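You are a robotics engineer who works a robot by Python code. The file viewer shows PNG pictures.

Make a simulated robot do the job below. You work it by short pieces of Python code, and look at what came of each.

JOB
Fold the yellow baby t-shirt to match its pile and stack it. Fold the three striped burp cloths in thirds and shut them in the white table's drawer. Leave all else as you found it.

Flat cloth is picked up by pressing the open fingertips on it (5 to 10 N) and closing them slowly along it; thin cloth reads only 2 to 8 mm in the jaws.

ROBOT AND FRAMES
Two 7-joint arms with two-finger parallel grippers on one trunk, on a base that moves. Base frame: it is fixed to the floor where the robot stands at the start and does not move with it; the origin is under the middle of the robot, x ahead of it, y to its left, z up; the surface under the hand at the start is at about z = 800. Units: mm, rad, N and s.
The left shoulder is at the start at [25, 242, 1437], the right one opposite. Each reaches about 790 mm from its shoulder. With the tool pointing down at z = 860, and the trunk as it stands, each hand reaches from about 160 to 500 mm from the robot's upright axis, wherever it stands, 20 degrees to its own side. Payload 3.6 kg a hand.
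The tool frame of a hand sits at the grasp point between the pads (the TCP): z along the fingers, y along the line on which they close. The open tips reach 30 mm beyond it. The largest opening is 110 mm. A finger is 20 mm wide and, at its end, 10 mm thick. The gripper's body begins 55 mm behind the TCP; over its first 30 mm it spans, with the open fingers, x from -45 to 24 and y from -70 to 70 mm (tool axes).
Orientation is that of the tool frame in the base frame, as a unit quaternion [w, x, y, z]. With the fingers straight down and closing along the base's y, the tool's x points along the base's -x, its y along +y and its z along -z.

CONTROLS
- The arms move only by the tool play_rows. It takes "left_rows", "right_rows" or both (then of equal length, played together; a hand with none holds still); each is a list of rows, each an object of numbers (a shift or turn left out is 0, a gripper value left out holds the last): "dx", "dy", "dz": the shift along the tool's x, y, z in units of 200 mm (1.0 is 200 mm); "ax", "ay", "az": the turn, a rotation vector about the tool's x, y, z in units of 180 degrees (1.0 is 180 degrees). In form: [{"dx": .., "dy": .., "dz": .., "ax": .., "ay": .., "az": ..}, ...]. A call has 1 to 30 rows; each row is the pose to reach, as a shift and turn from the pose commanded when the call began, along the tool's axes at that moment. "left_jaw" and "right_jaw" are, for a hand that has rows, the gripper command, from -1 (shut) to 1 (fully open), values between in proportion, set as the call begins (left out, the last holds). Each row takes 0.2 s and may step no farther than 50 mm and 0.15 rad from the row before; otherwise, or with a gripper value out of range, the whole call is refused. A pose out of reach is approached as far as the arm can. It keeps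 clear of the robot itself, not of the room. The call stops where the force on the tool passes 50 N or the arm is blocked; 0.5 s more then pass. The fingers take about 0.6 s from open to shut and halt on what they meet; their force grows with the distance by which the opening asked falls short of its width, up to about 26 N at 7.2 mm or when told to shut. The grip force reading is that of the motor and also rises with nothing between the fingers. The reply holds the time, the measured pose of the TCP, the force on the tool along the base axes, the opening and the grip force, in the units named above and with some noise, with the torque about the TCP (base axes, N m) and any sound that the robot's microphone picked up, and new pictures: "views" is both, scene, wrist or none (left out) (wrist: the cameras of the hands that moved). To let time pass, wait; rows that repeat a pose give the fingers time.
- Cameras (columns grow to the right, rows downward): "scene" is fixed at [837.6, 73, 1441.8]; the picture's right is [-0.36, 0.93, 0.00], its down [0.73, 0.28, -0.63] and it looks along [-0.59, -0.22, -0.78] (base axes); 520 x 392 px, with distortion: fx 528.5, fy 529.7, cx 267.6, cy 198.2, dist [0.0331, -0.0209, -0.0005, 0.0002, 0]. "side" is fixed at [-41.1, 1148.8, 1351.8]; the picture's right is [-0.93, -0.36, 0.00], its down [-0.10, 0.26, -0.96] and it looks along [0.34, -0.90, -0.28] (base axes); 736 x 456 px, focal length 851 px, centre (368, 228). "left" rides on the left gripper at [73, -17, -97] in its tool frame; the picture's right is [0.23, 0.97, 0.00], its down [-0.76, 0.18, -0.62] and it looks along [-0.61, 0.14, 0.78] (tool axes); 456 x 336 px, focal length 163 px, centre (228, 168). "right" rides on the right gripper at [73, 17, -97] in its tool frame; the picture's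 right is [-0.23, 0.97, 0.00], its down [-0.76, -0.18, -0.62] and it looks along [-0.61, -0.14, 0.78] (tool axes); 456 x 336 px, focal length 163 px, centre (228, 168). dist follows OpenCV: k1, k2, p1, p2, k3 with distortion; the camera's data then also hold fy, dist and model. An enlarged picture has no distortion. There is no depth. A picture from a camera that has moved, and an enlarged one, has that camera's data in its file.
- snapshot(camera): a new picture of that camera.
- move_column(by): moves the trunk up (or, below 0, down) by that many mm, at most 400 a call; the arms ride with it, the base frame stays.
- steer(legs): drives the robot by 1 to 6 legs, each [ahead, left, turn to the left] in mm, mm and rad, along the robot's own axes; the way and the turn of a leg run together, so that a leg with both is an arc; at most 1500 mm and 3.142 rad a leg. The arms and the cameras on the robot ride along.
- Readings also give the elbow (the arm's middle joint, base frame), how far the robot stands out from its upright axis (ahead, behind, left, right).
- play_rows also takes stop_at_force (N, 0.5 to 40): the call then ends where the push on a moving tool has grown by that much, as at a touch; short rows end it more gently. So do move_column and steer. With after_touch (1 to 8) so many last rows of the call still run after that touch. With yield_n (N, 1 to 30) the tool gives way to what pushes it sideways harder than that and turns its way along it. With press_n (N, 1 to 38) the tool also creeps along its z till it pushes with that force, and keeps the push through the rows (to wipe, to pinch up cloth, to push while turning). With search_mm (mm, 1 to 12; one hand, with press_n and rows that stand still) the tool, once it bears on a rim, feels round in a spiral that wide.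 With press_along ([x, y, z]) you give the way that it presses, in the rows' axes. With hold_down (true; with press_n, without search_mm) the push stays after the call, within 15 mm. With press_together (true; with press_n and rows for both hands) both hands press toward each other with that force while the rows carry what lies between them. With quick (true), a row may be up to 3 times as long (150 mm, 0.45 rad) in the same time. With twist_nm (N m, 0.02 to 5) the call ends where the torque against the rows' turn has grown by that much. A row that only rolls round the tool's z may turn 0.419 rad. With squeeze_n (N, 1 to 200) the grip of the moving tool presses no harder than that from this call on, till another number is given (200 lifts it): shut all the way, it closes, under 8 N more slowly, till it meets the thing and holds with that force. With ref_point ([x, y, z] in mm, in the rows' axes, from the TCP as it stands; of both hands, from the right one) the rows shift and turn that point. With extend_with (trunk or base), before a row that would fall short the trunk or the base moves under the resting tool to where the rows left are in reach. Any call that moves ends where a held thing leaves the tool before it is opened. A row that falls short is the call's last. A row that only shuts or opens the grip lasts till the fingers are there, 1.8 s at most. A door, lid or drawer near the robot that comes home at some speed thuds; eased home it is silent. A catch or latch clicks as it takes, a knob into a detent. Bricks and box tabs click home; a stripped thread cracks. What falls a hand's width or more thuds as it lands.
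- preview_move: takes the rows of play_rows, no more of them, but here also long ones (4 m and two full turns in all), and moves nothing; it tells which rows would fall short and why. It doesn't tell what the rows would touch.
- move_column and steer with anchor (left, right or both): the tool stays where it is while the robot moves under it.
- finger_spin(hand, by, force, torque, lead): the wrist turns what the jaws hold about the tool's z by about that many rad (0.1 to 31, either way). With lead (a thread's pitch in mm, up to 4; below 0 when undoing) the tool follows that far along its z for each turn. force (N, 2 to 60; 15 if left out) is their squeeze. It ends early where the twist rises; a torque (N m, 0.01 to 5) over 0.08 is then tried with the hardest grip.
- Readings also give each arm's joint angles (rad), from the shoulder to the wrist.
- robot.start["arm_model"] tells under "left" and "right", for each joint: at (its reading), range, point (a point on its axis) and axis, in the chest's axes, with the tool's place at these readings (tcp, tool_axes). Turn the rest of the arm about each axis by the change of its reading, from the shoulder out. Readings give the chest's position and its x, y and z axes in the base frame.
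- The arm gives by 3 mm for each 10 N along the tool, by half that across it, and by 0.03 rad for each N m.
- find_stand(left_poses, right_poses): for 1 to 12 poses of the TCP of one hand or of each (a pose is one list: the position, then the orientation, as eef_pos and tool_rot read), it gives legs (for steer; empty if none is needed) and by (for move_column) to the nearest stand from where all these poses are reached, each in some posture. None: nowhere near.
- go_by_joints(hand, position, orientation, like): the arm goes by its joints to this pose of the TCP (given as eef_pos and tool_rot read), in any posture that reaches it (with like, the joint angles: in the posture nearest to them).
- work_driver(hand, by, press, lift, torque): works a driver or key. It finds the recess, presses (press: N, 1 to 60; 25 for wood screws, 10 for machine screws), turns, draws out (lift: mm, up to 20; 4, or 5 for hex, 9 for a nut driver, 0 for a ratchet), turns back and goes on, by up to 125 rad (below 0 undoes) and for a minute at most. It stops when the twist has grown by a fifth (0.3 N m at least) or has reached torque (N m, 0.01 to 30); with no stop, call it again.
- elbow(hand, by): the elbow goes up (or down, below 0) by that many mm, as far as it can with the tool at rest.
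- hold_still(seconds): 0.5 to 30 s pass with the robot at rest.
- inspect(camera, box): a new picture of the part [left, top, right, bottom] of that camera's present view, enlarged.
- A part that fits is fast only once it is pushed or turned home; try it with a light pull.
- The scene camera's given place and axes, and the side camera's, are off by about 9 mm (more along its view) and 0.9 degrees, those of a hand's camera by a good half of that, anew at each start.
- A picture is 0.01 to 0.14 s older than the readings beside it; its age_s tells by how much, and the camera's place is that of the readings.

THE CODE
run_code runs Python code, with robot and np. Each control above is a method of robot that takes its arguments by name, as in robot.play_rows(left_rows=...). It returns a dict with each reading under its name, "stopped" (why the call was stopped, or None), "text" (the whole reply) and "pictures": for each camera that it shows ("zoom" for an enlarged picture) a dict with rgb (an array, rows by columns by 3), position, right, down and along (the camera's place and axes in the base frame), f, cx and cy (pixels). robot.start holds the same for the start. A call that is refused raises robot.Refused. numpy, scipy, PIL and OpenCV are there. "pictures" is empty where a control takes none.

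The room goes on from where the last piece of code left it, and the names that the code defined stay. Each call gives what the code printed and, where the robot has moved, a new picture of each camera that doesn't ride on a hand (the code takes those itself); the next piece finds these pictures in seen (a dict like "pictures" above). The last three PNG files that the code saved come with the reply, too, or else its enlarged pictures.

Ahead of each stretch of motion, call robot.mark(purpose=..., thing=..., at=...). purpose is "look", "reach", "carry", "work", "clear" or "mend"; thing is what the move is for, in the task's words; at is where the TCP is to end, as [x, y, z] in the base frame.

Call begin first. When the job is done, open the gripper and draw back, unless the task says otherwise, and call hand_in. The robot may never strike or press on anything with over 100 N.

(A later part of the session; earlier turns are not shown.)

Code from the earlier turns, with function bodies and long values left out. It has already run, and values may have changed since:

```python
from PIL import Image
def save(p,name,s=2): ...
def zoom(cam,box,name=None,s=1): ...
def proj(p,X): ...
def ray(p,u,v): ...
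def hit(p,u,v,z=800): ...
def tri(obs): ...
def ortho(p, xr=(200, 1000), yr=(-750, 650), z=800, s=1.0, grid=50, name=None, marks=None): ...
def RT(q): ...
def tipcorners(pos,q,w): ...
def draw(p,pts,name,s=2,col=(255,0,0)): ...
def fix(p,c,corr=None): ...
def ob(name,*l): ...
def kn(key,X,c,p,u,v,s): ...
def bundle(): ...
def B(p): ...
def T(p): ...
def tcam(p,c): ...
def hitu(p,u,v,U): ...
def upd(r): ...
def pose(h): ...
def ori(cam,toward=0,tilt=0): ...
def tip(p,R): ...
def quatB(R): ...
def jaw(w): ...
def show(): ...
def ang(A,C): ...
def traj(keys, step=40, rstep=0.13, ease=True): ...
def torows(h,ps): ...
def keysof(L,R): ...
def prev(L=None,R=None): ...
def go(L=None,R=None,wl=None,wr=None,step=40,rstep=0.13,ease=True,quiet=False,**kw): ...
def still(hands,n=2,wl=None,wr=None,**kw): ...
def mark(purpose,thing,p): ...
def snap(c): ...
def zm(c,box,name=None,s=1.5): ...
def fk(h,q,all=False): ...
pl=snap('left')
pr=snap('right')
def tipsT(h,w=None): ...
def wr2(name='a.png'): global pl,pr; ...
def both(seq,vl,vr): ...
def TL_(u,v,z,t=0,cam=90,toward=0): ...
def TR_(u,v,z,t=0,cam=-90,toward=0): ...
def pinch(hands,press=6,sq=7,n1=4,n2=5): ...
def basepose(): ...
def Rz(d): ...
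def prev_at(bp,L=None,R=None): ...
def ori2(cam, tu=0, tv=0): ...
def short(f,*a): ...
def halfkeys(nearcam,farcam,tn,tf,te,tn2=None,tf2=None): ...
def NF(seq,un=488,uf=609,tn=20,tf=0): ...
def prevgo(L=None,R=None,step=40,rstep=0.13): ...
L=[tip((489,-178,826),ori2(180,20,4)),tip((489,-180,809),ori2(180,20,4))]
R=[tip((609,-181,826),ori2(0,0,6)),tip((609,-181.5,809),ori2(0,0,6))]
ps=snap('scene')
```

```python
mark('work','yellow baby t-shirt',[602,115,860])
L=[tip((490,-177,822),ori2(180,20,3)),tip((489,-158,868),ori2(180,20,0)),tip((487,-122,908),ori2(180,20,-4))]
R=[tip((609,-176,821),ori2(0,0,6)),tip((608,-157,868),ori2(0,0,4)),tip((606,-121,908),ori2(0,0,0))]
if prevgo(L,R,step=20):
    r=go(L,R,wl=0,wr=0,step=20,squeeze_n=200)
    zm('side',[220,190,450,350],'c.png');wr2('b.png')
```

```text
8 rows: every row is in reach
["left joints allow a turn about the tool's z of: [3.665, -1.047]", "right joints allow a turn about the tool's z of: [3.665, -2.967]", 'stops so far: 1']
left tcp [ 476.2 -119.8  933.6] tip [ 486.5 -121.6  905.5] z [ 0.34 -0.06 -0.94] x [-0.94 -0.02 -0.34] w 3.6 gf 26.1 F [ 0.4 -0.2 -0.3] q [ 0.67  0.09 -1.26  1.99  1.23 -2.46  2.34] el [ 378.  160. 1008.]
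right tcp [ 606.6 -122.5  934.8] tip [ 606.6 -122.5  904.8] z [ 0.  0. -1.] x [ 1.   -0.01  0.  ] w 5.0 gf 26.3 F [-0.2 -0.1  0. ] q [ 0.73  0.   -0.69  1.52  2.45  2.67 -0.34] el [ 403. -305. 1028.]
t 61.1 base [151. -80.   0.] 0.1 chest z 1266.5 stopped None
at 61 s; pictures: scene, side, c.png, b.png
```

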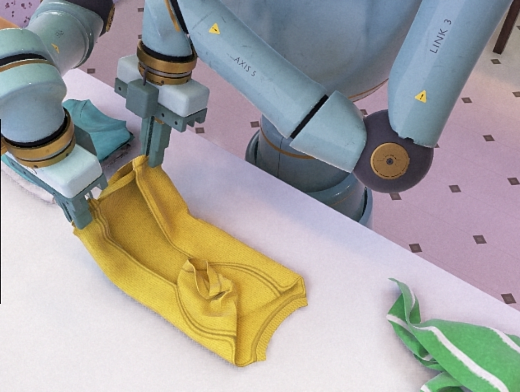

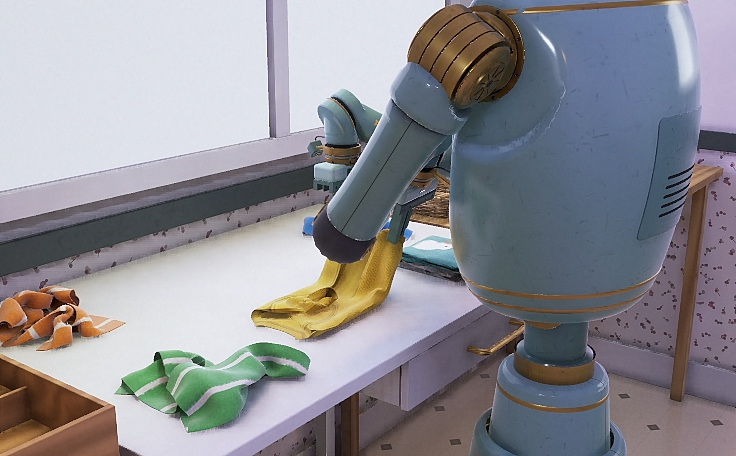

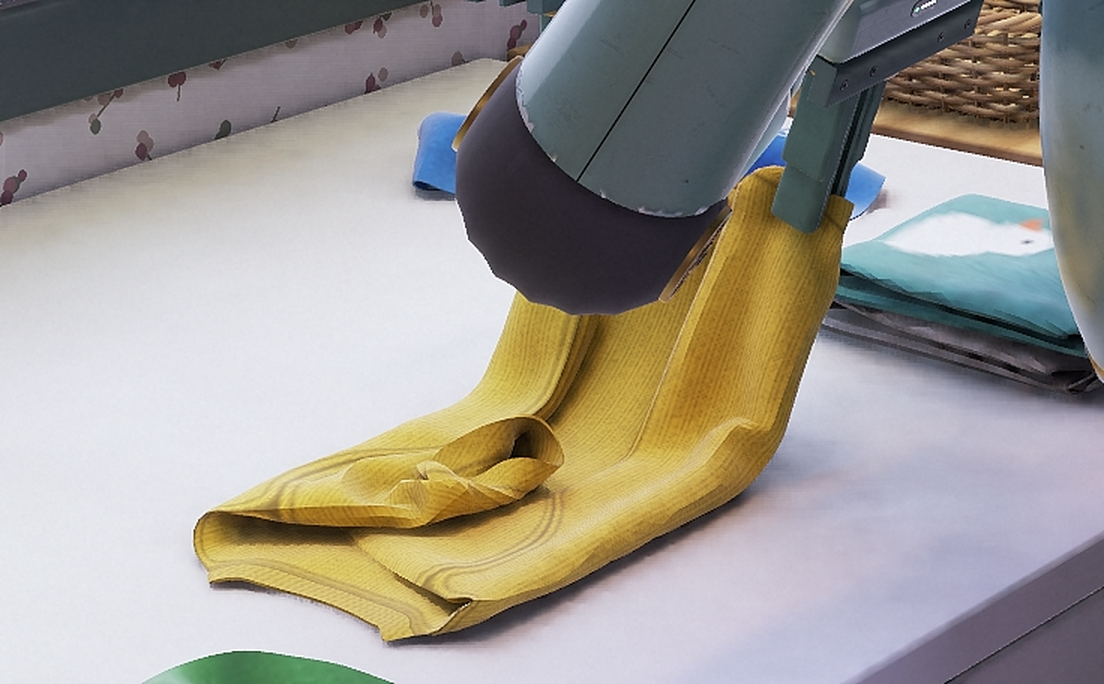

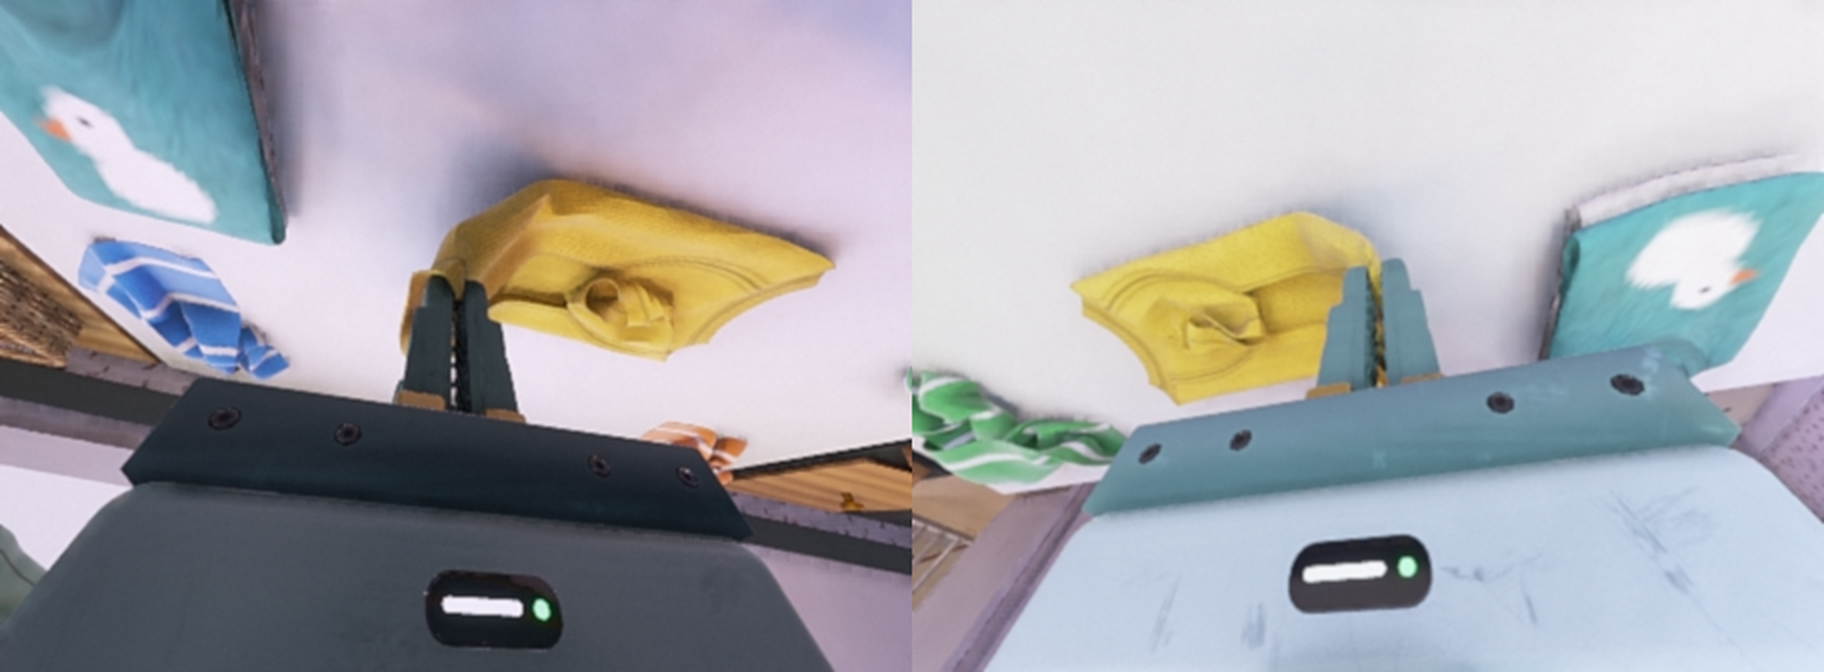

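```python
r=upd(robot.steer(legs=[[-4,185,0]]));show()
zm('side',[200,190,430,350],'c.png');wr2('b.png')
ps=snap('scene');ortho(ps,xr=(400,700),yr=(-260,240),z=808,s=2.5,name='a.png');
```

```text
left tcp [472.3  63.4 933.5] tip [482.6  61.6 905.4] z [ 0.34 -0.06 -0.94] x [-0.94 -0.02 -0.34] w 3.6 gf 26.1 F [ 0.3 -0.3 -0.4] q [ 0.67  0.08 -1.26  1.99  1.23 -2.46  2.34] el [ 374.  345. 1008.]
right tcp [602.5  61.3 934.6] tip [602.5  61.3 904.6] z [-0. -0. -1.] x [ 1.  0. -0.] w 5.0 gf 25.9 F [-0.2 -0.1 -0.1] q [ 0.73  0.   -0.7   1.52  2.46  2.67 -0.35] el [ 400. -120. 1029.]
t 63.0 base [144. 102.   0.] 0.0 chest z 1266.6 stopped None
at 63 s; pictures: scene, side, c.png, b.png, a.png
```

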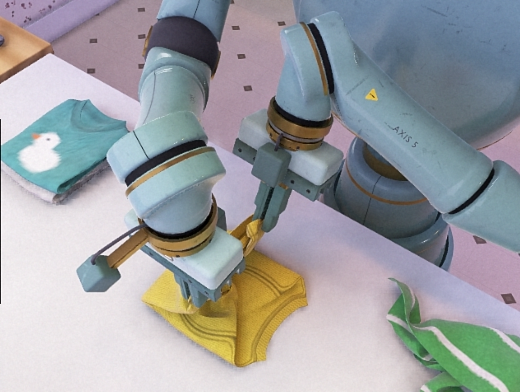

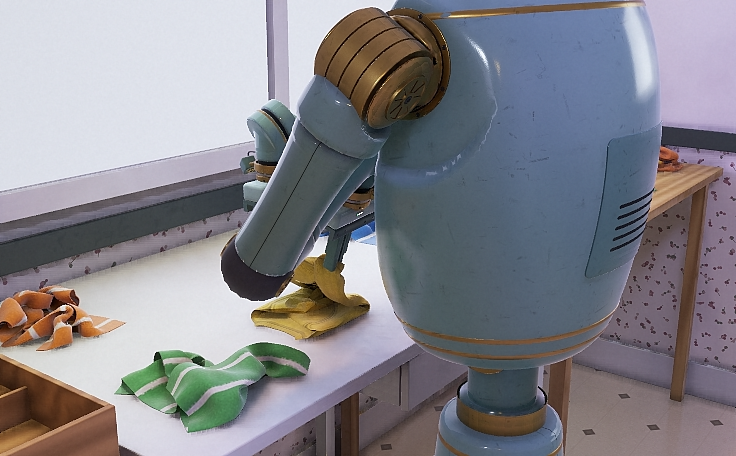

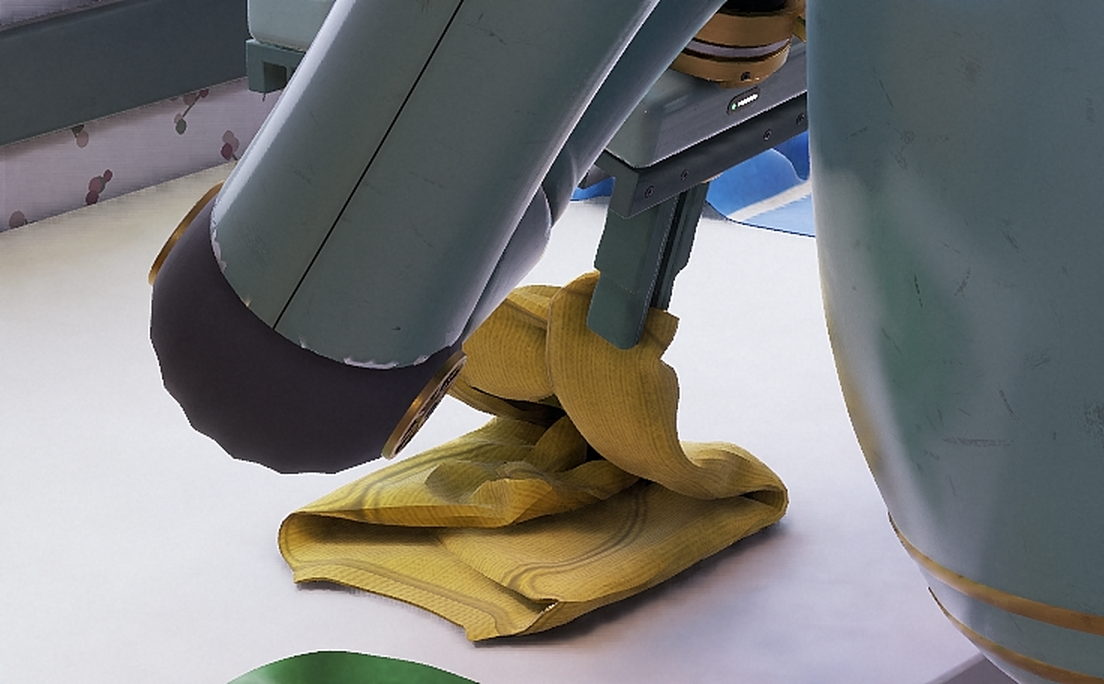

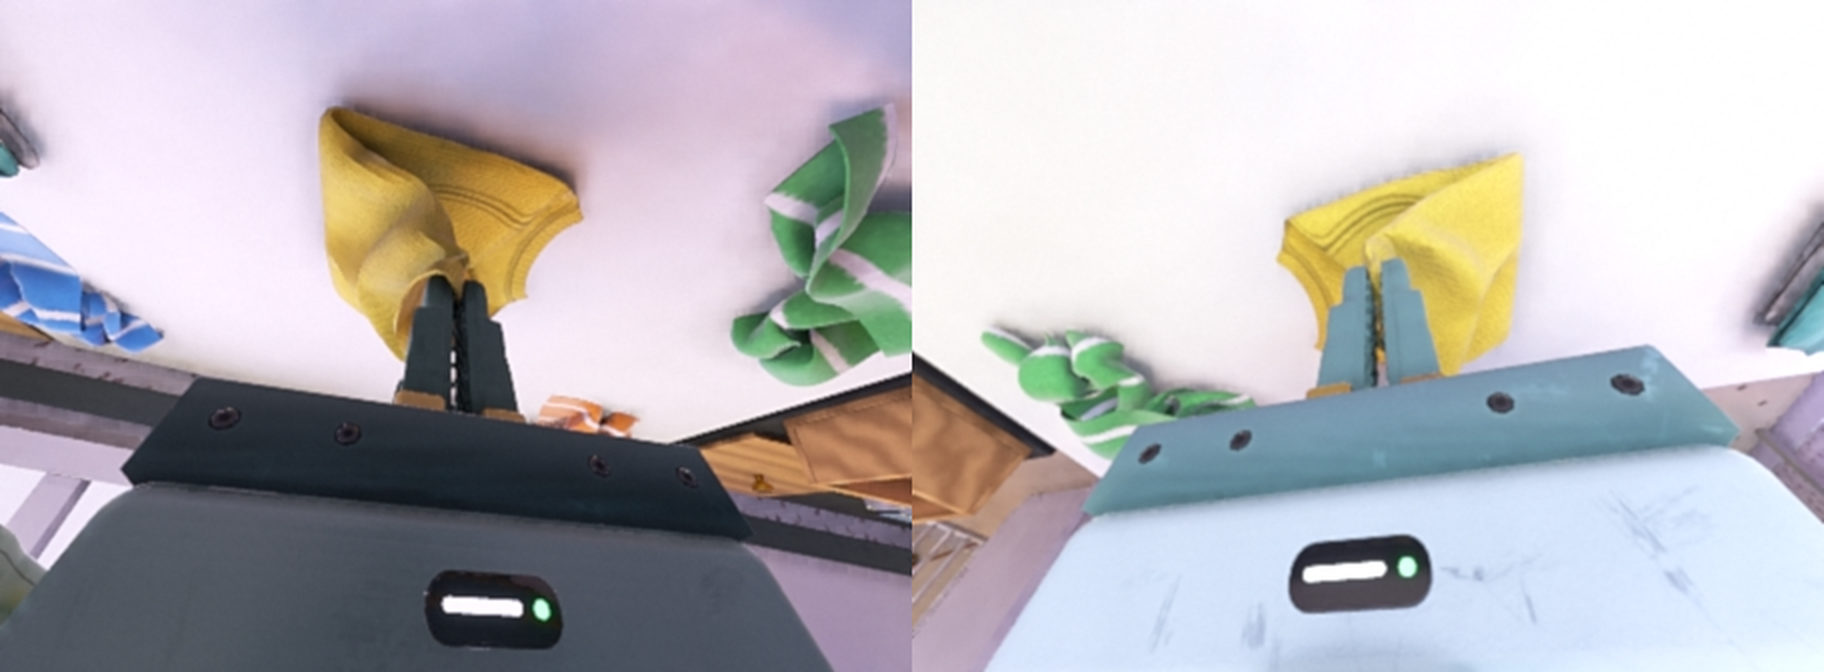

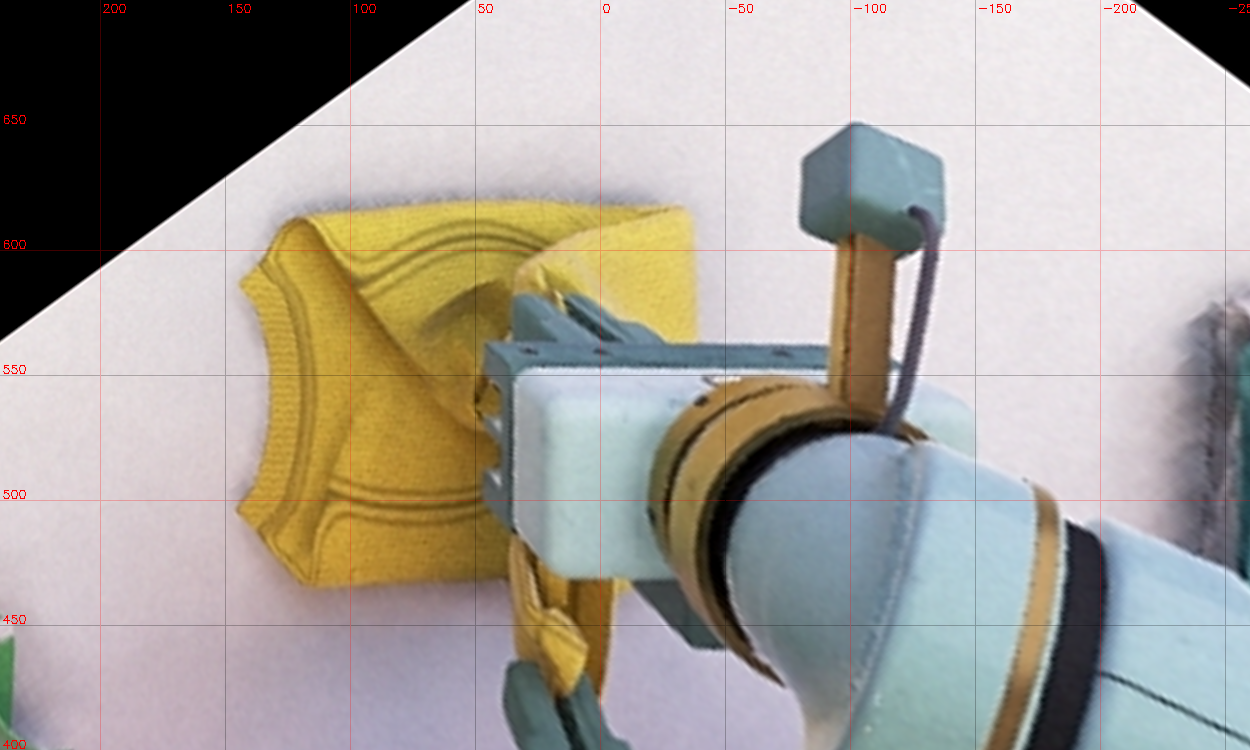

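```python
L=[tip((482,90,875),ori2(180,20,-12)),tip((481,108,828),ori2(180,20,-22))]
R=[tip((602,90,877),ori2(0,0,-10)),tip((602,108,830),ori2(0,0,-20))]
if prevgo(L,R,step=18):
    r=go(L,R,step=18)
    zm('side',[200,190,430,350],'c.png');wr2('b.png')
    ps=snap('scene');ortho(ps,xr=(400,700),yr=(-260,240),z=815,s=2.5,name='a.png');
```

```text
7 rows: every row is in reach
["left joints allow a turn about the tool's z of: [3.84, -1.571]", "right joints allow a turn about the tool's z of: [0.0, -3.142]", 'stops so far: 1']
left tcp [470.6 119.7 854.6] tip [481.  109.1 828.5] z [ 0.35 -0.35 -0.87] x [-0.94 -0.13 -0.32] w 3.6 gf 26.1 F [ 0.6 -0.3  0. ] q [ 0.54  0.48 -1.29  2.06  0.72 -1.5   1.89] el [ 327.  466. 1008.]
right tcp [602.  119.5 858.6] tip [602.  109.2 830.4] z [-0.   -0.34 -0.94] x [ 1.  0. -0.] w 4.7 gf 26.3 F [-0.8  0.1  0.2] q [ 0.79 -0.32 -0.8   0.89  2.33  2.35 -0.1 ] el [ 398.  -20. 1057.]
t 65.0 base [144. 103.   0.] 0.0 chest z 1266.3 stopped None
at 65 s; pictures: scene, side, c.png, b.png, a.png
```

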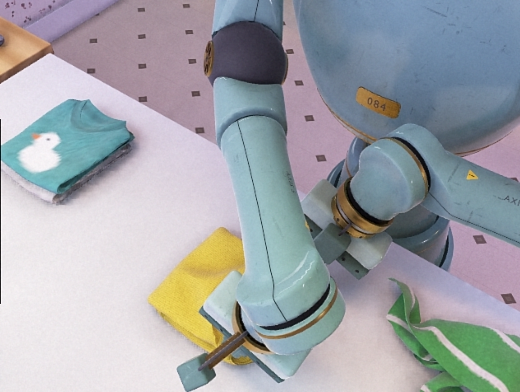

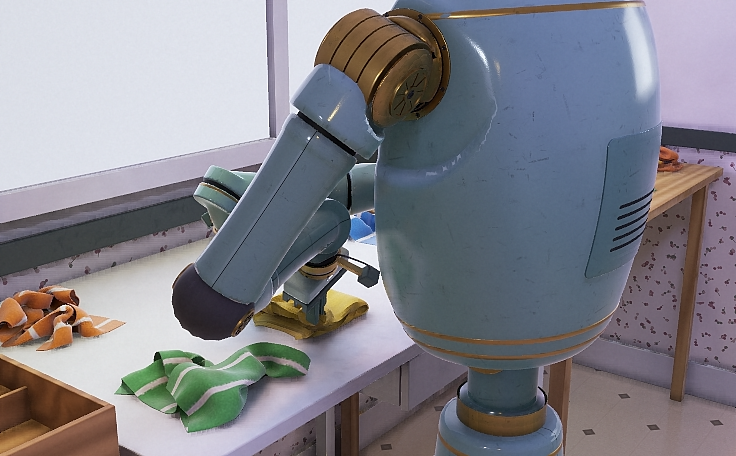

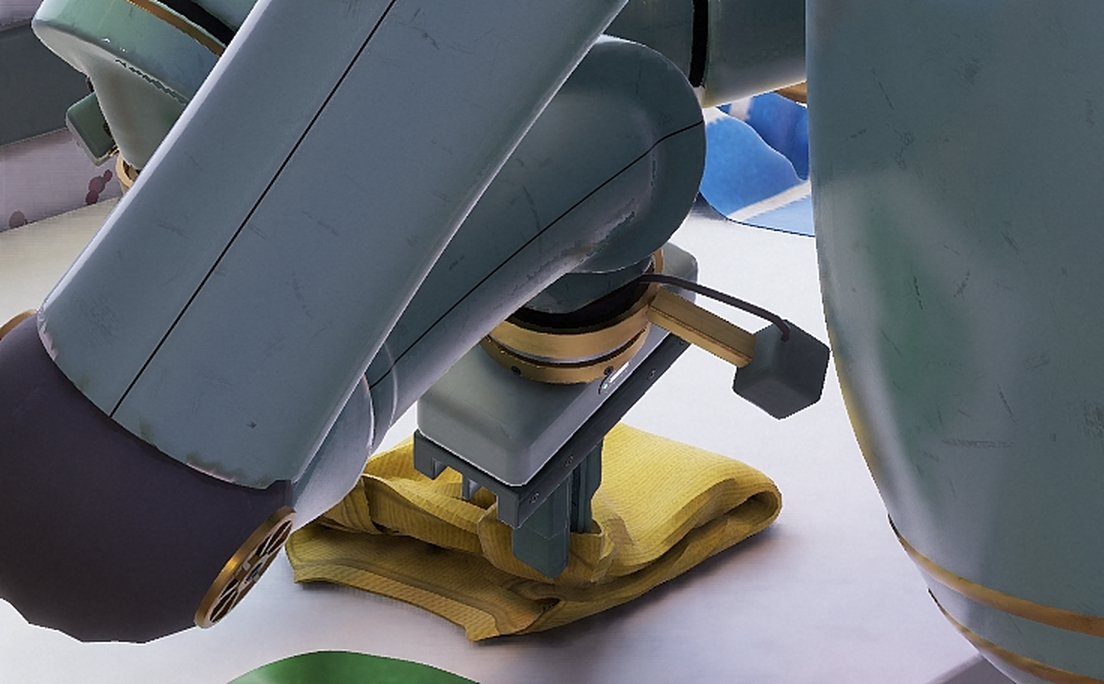

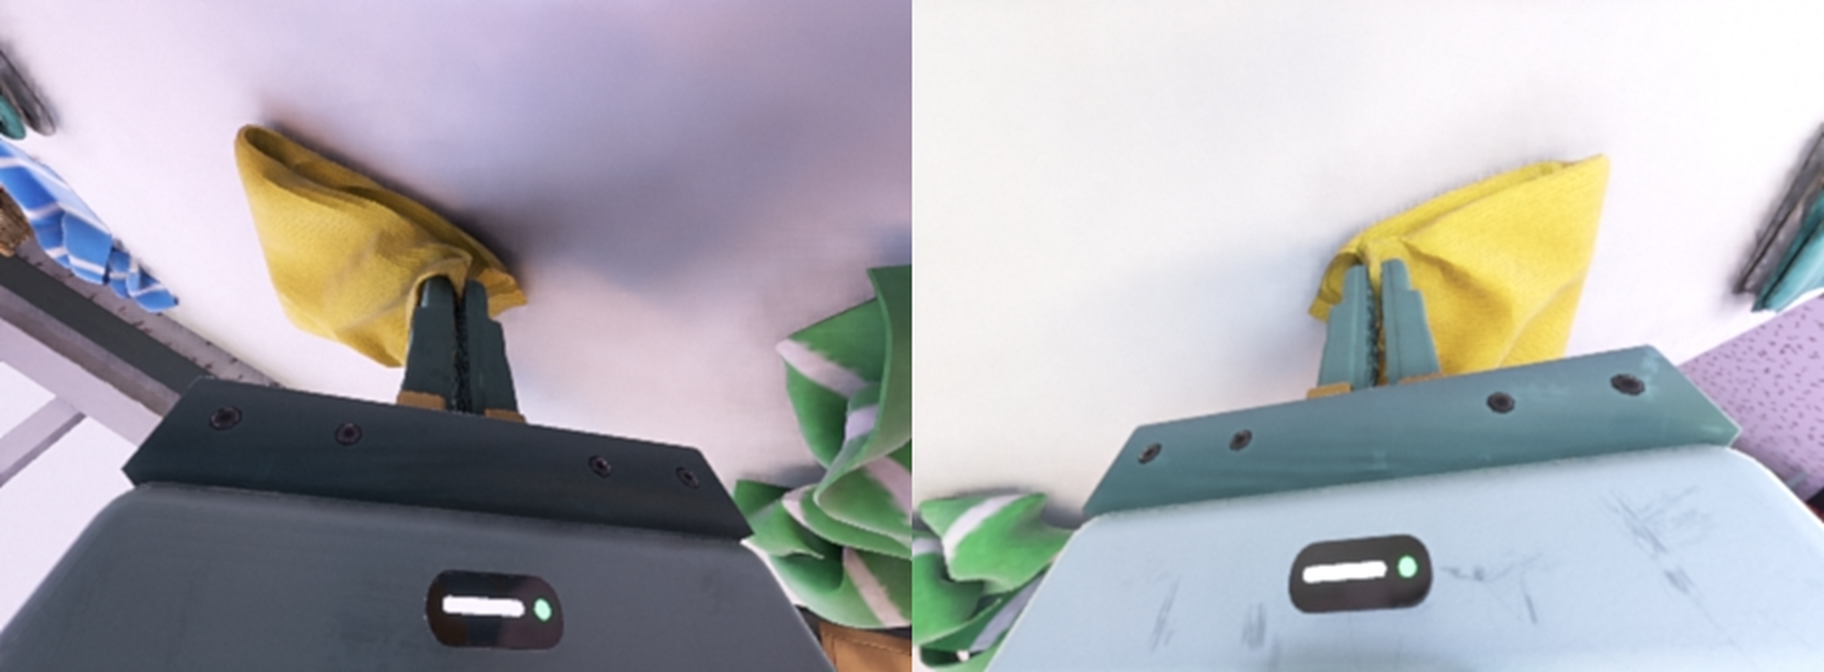

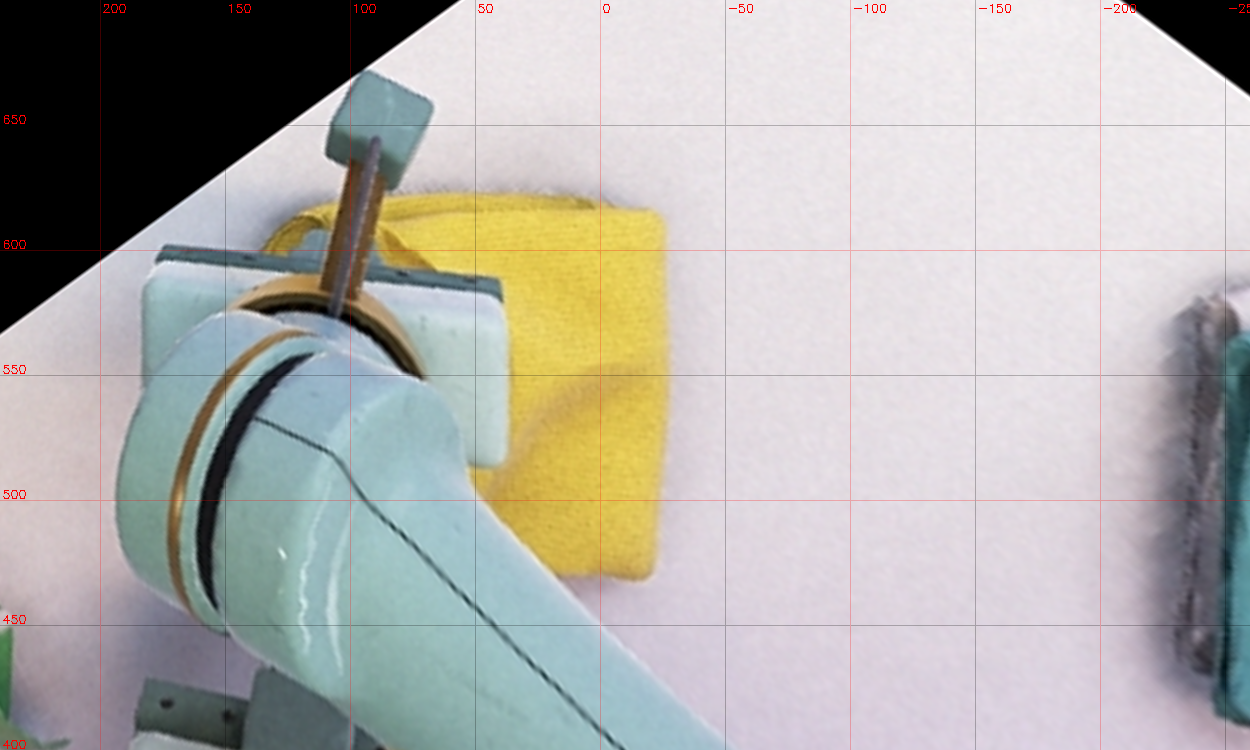

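```python
L1=[tip((481,113,830),ori2(180,20,-20)),tip((481,122,831),ori2(180,20,-17))]
R1=[tip((602,113,832),ori2(0,0,-18)),tip((602,122,833),ori2(0,0,-15))]
L2=[tip((481,150,832),ori2(180,20,-8)),tip((478,175,850),ori2(175,20,-3)),tip((470,215,905),ori2(160,20,0))]
R2=[tip((602,148,834),ori2(0,0,-5)),tip((604,152,855),ori2(0,2,0)),tip((600,105,905),ori2(0,5,3))]
if prevgo(L1+L2,R1+R2,step=18):
    mark('clear','yellow baby t-shirt',[600,105,935])
    go(L1,R1,wl=26,wr=26,step=5,quiet=True)
    go(L2,R2,step=[14,18,28])
    zm('side',[200,230,400,360],'c.png');wr2('b.png')
    ps=snap('scene');ortho(ps,xr=(400,700),yr=(-260,240),z=820,s=2.5,name='a.png');
```

```text
9 rows: every row is in reach
["left joints allow a turn about the tool's z of: [3.84, -1.571]", "right joints allow a turn about the tool's z of: [0.0, -3.142]", 'stops so far: 1']
["left joints allow a turn about the tool's z of: [5.236, -1.92]", "right joints allow a turn about the tool's z of: [1.047, -3.142]", 'stops so far: 1']
left tcp [459.6 214.6 933.5] tip [469.8 214.7 905.3] z [ 0.34  0.   -0.94] x [-0.88  0.34 -0.32] w 25.6 gf 0.2 F [ 0.5 -0.2  0.1] q [ 0.72  0.58 -1.29  2.35  1.32 -2.34  1.96] el [ 365.  494. 1047.]
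right tcp [596.9 103.6 934.9] tip [599.6 105.1 905.1] z [ 0.09  0.05 -0.99] x [ 1.   -0.01  0.09] w 25.6 gf 0.0 F [-0.2  0.  -0.3] q [ 0.69 -0.06 -0.72  1.55  2.51  2.49 -0.16] el [ 388.  -98. 1022.]
t 68.3 base [144. 103.   0.] 0.0 chest z 1266.4 stopped None
at 68 s; pictures: scene, side, c.png, b.png, a.png
```

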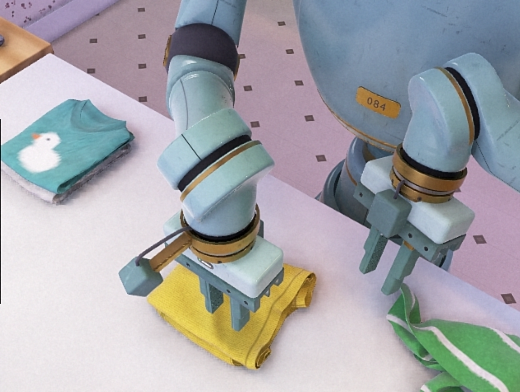

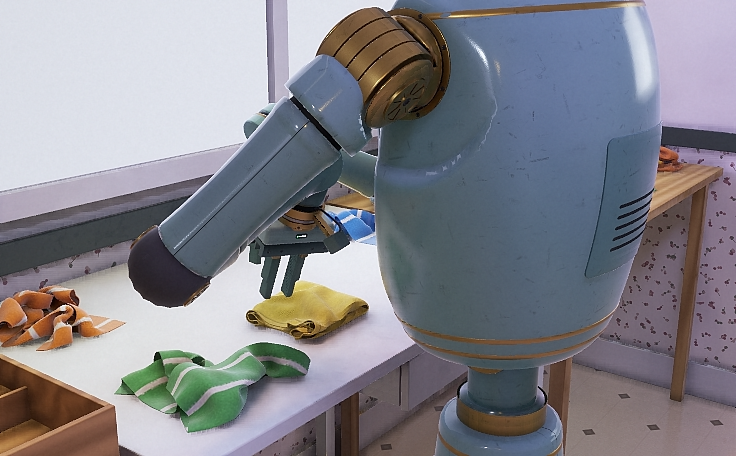

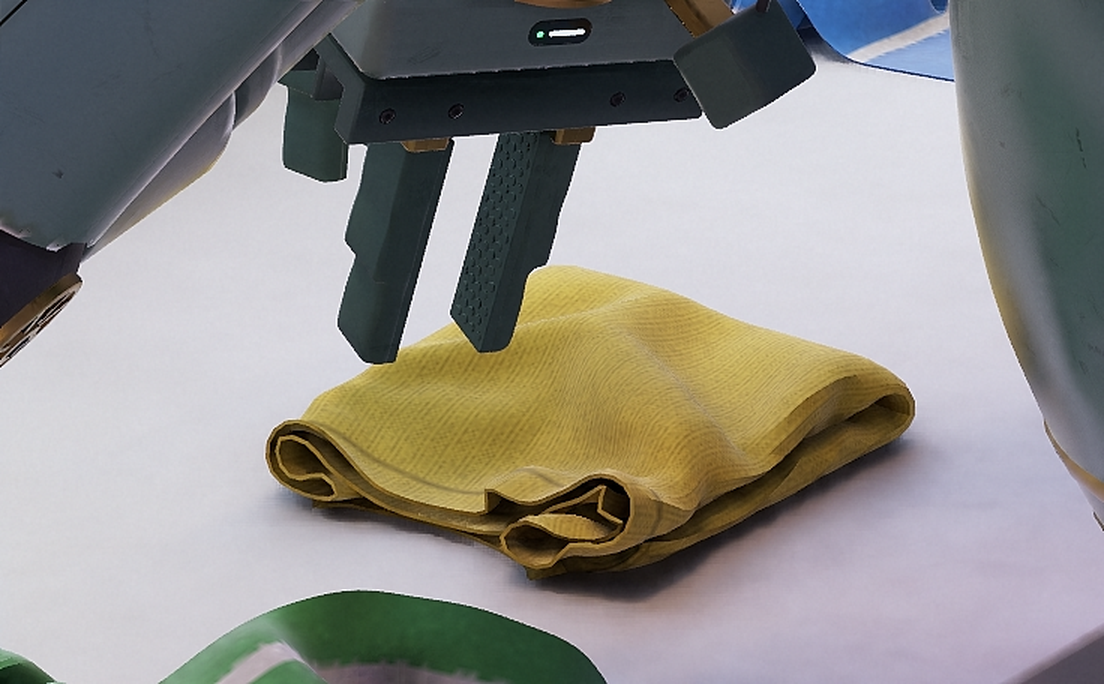

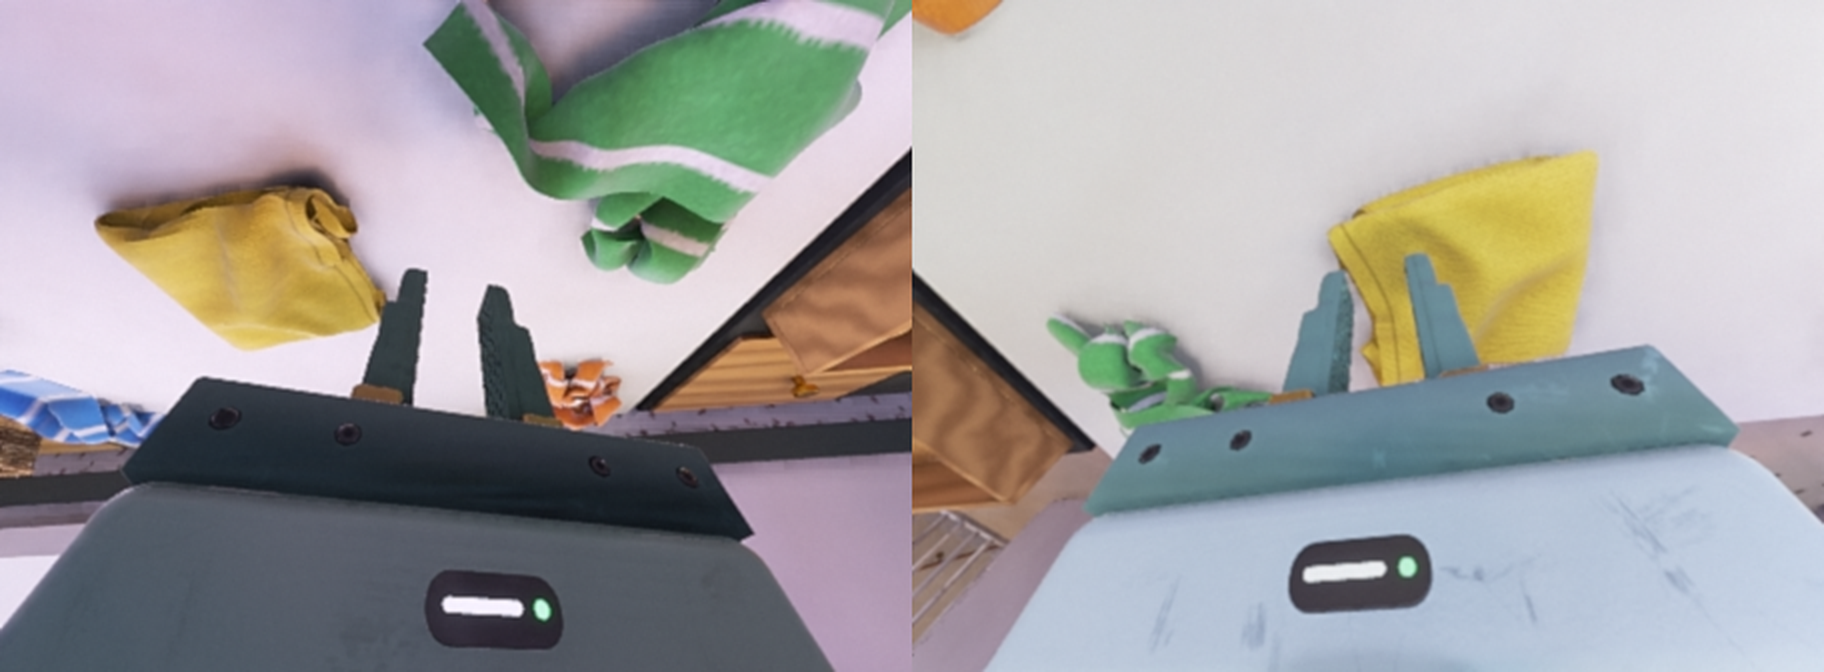

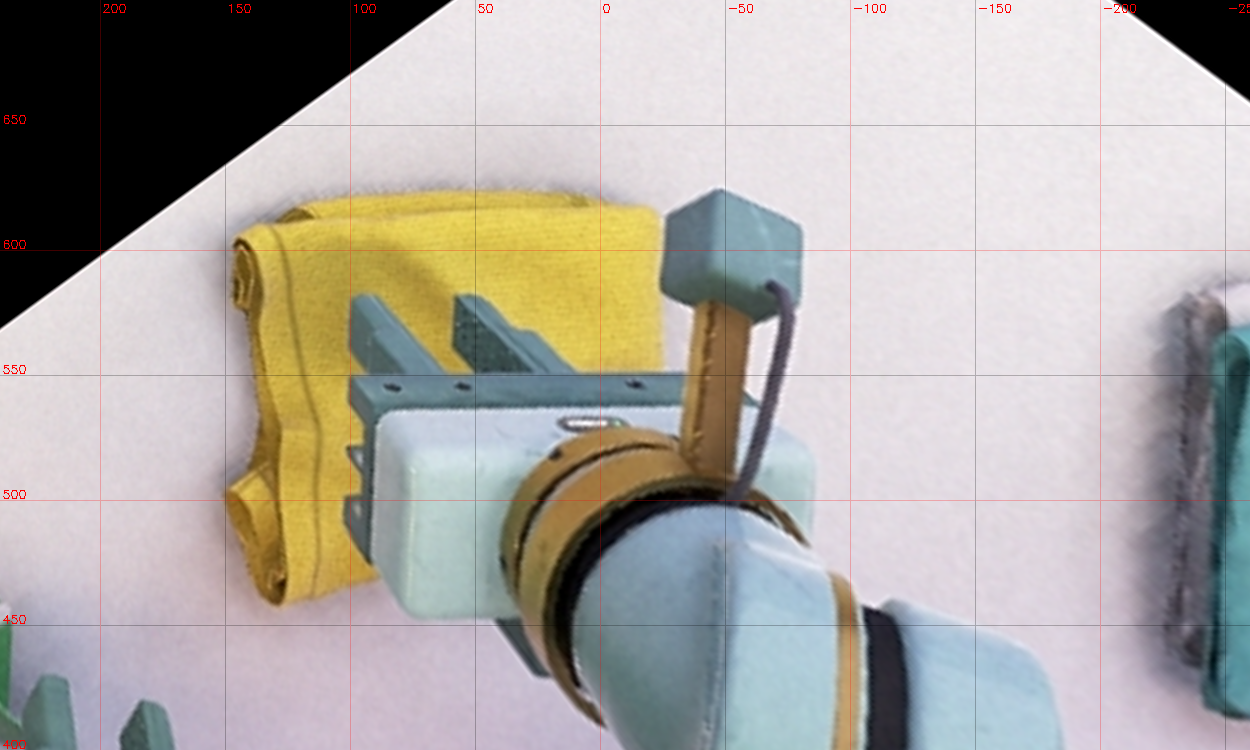

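```python
green_l=pl;green_r=pr
green_sc=zm('scene',[370,260,520,392]);green_sd=zm('side',[105,330,325,445])
def carry(lean,cam=0,u0=420,t0=0,t1=30,dz=0):
    G=lambda t:ori2(cam,lean,t)
    H=lambda t,a=-90:Rz(a)@ori2(cam,lean,t)
    ks=[tip((544,-10,860),G(15)),tip((544,-10,808),G(15)),tip((544,15,900),G(10)),tip((544,30,985),G(8)),tip((500,-150,1005),H(8,-45)),tip((u0,-313,995),H(-t0)),tip((u0+45,-313,965),H(-t0-8)),tip((515,-313,915),H(-t1+8)),tip((555,-313,860),H(-t1))]
    p,R=ks[-1];ks.append((p-45*R[:,2],R))
    return [(p-[0,0,dz],R) for p,R in ks]
for cam in(0,180):
  for lean in(0,25,35):
    for dz in(0,90):
        print(cam,lean,dz,short(prev,None,carry(lean,cam,dz=dz))[:170])
```

```text
0 0 0 right hand would fall short: row 5, 6, 7, 8, 9 (row 5: joint 5, 6 at its end (1 is at the shoulder); short by 104.0 mm and 0.436 rad
0 0 90 every row is in reach
0 25 0 right hand would fall short: row 5, 6 (row 5: joint 4, 6 at its end (1 is at the shoulder); short by 40.0 mm and 0.175 rad
0 25 90 right hand would fall short: row 2 (row 2: the arm would meet the robot's body; short by 20.0 mm and 0.0 rad
0 35 0 right hand would fall short: row 5, 6, 7, 8 (row 5: joint 4 at its end (1 is at the shoulder); short by 78.0 mm and 0.349 rad
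0 35 90 every row is in reach
180 0 0 right hand would fall short: row 1, 2, 3, 4, 5, 6, 7, 8, 9 (row 1: joint 5, 7 at its end (1 is at the shoulder); short by 16.0 mm and 0.332 rad
180 0 90 right hand would fall short: row 1, 2, 3, 4, 5 (row 1: joint 5, 7 at its end (1 is at the shoulder); short by 23.0 mm and 0.367 rad
180 25 0 right hand would fall short: row 5, 6 (row 5: joint 4 at its end (1 is at the shoulder); short by 40.0 mm and 0.175 rad
180 25 90 right hand would fall short: row 1, 2 (row 1: joint 5, 7 at its end (1 is at the shoulder); short by 3.0 mm and 0.035 rad
180 35 0 right hand would fall short: row 5, 6 (row 5: joint 4 at its end (1 is at the shoulder); short by 78.0 mm and 0.367 rad
180 35 90 every row is in reach
at 68 s; pictures: scene, side, 191_zoom.png, 192_zoom.png
```

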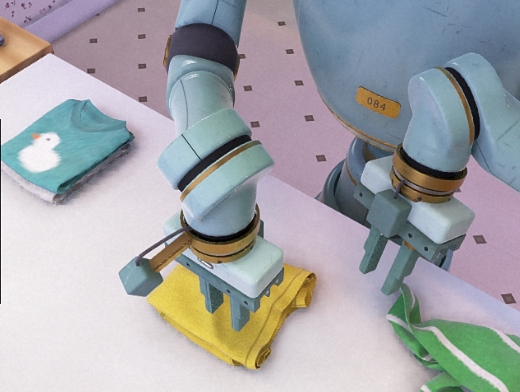

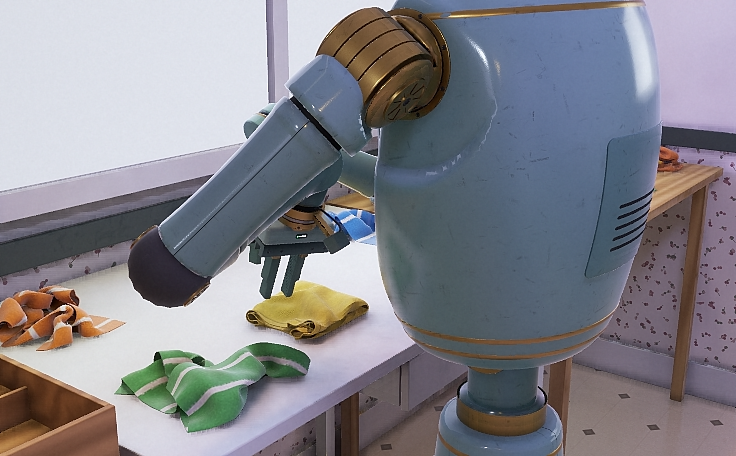

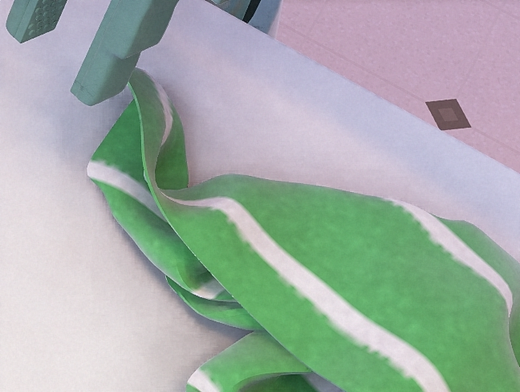

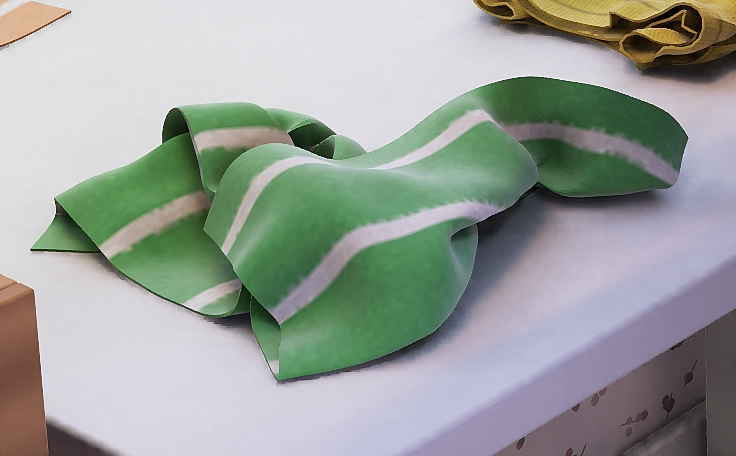

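```python
G=lambda t:ori2(0,0,t)
mark('reach','yellow baby t-shirt',[544,-18,877])
R=[tip((555,10,885),G(12)),tip((544,-10,848),G(15))]
if prevgo(None,R):
    go(None,R,wr=40,step=32)
    wr2('b.png')
    a=ortho(pr,xr=(430,680),yr=(-80,180),z=815,s=3,marks=tipsT('right'))
    ps=snap('scene');b=ortho(ps,xr=(430,680),yr=(-80,180),z=820,s=3,marks=tipsT('right'))
    Image.fromarray(np.hstack([a,b])).save('a.png')
```

```text
5 rows: every row is in reach
["right joints allow a turn about the tool's z of: [0.873, -2.618]", 'stops so far: 1']
left tcp [459.5 214.3 933.1] tip [469.6 214.4 904.9] z [ 0.34  0.01 -0.94] x [-0.89  0.34 -0.32] w 25.6 gf 0.1 F [ 0.4 -0.2  0.1] q [ 0.72  0.58 -1.29  2.35  1.32 -2.34  1.96] el [ 365.  494. 1048.]
right tcp [543.5 -18.6 877.2] tip [543.5 -10.7 848.3] z [ 0.    0.26 -0.96] x [1. 0. 0.] w 39.6 gf 0.1 F [-0.1 -0.1 -0.1] q [ 0.29  0.09 -0.3   1.84  2.62  2.44 -0.5 ] el [ 285. -157.  966.]
t 70.0 base [144. 103.   0.] 0.0 chest z 1266.9 stopped None
at 70 s; pictures: scene, side, b.png, a.png
```

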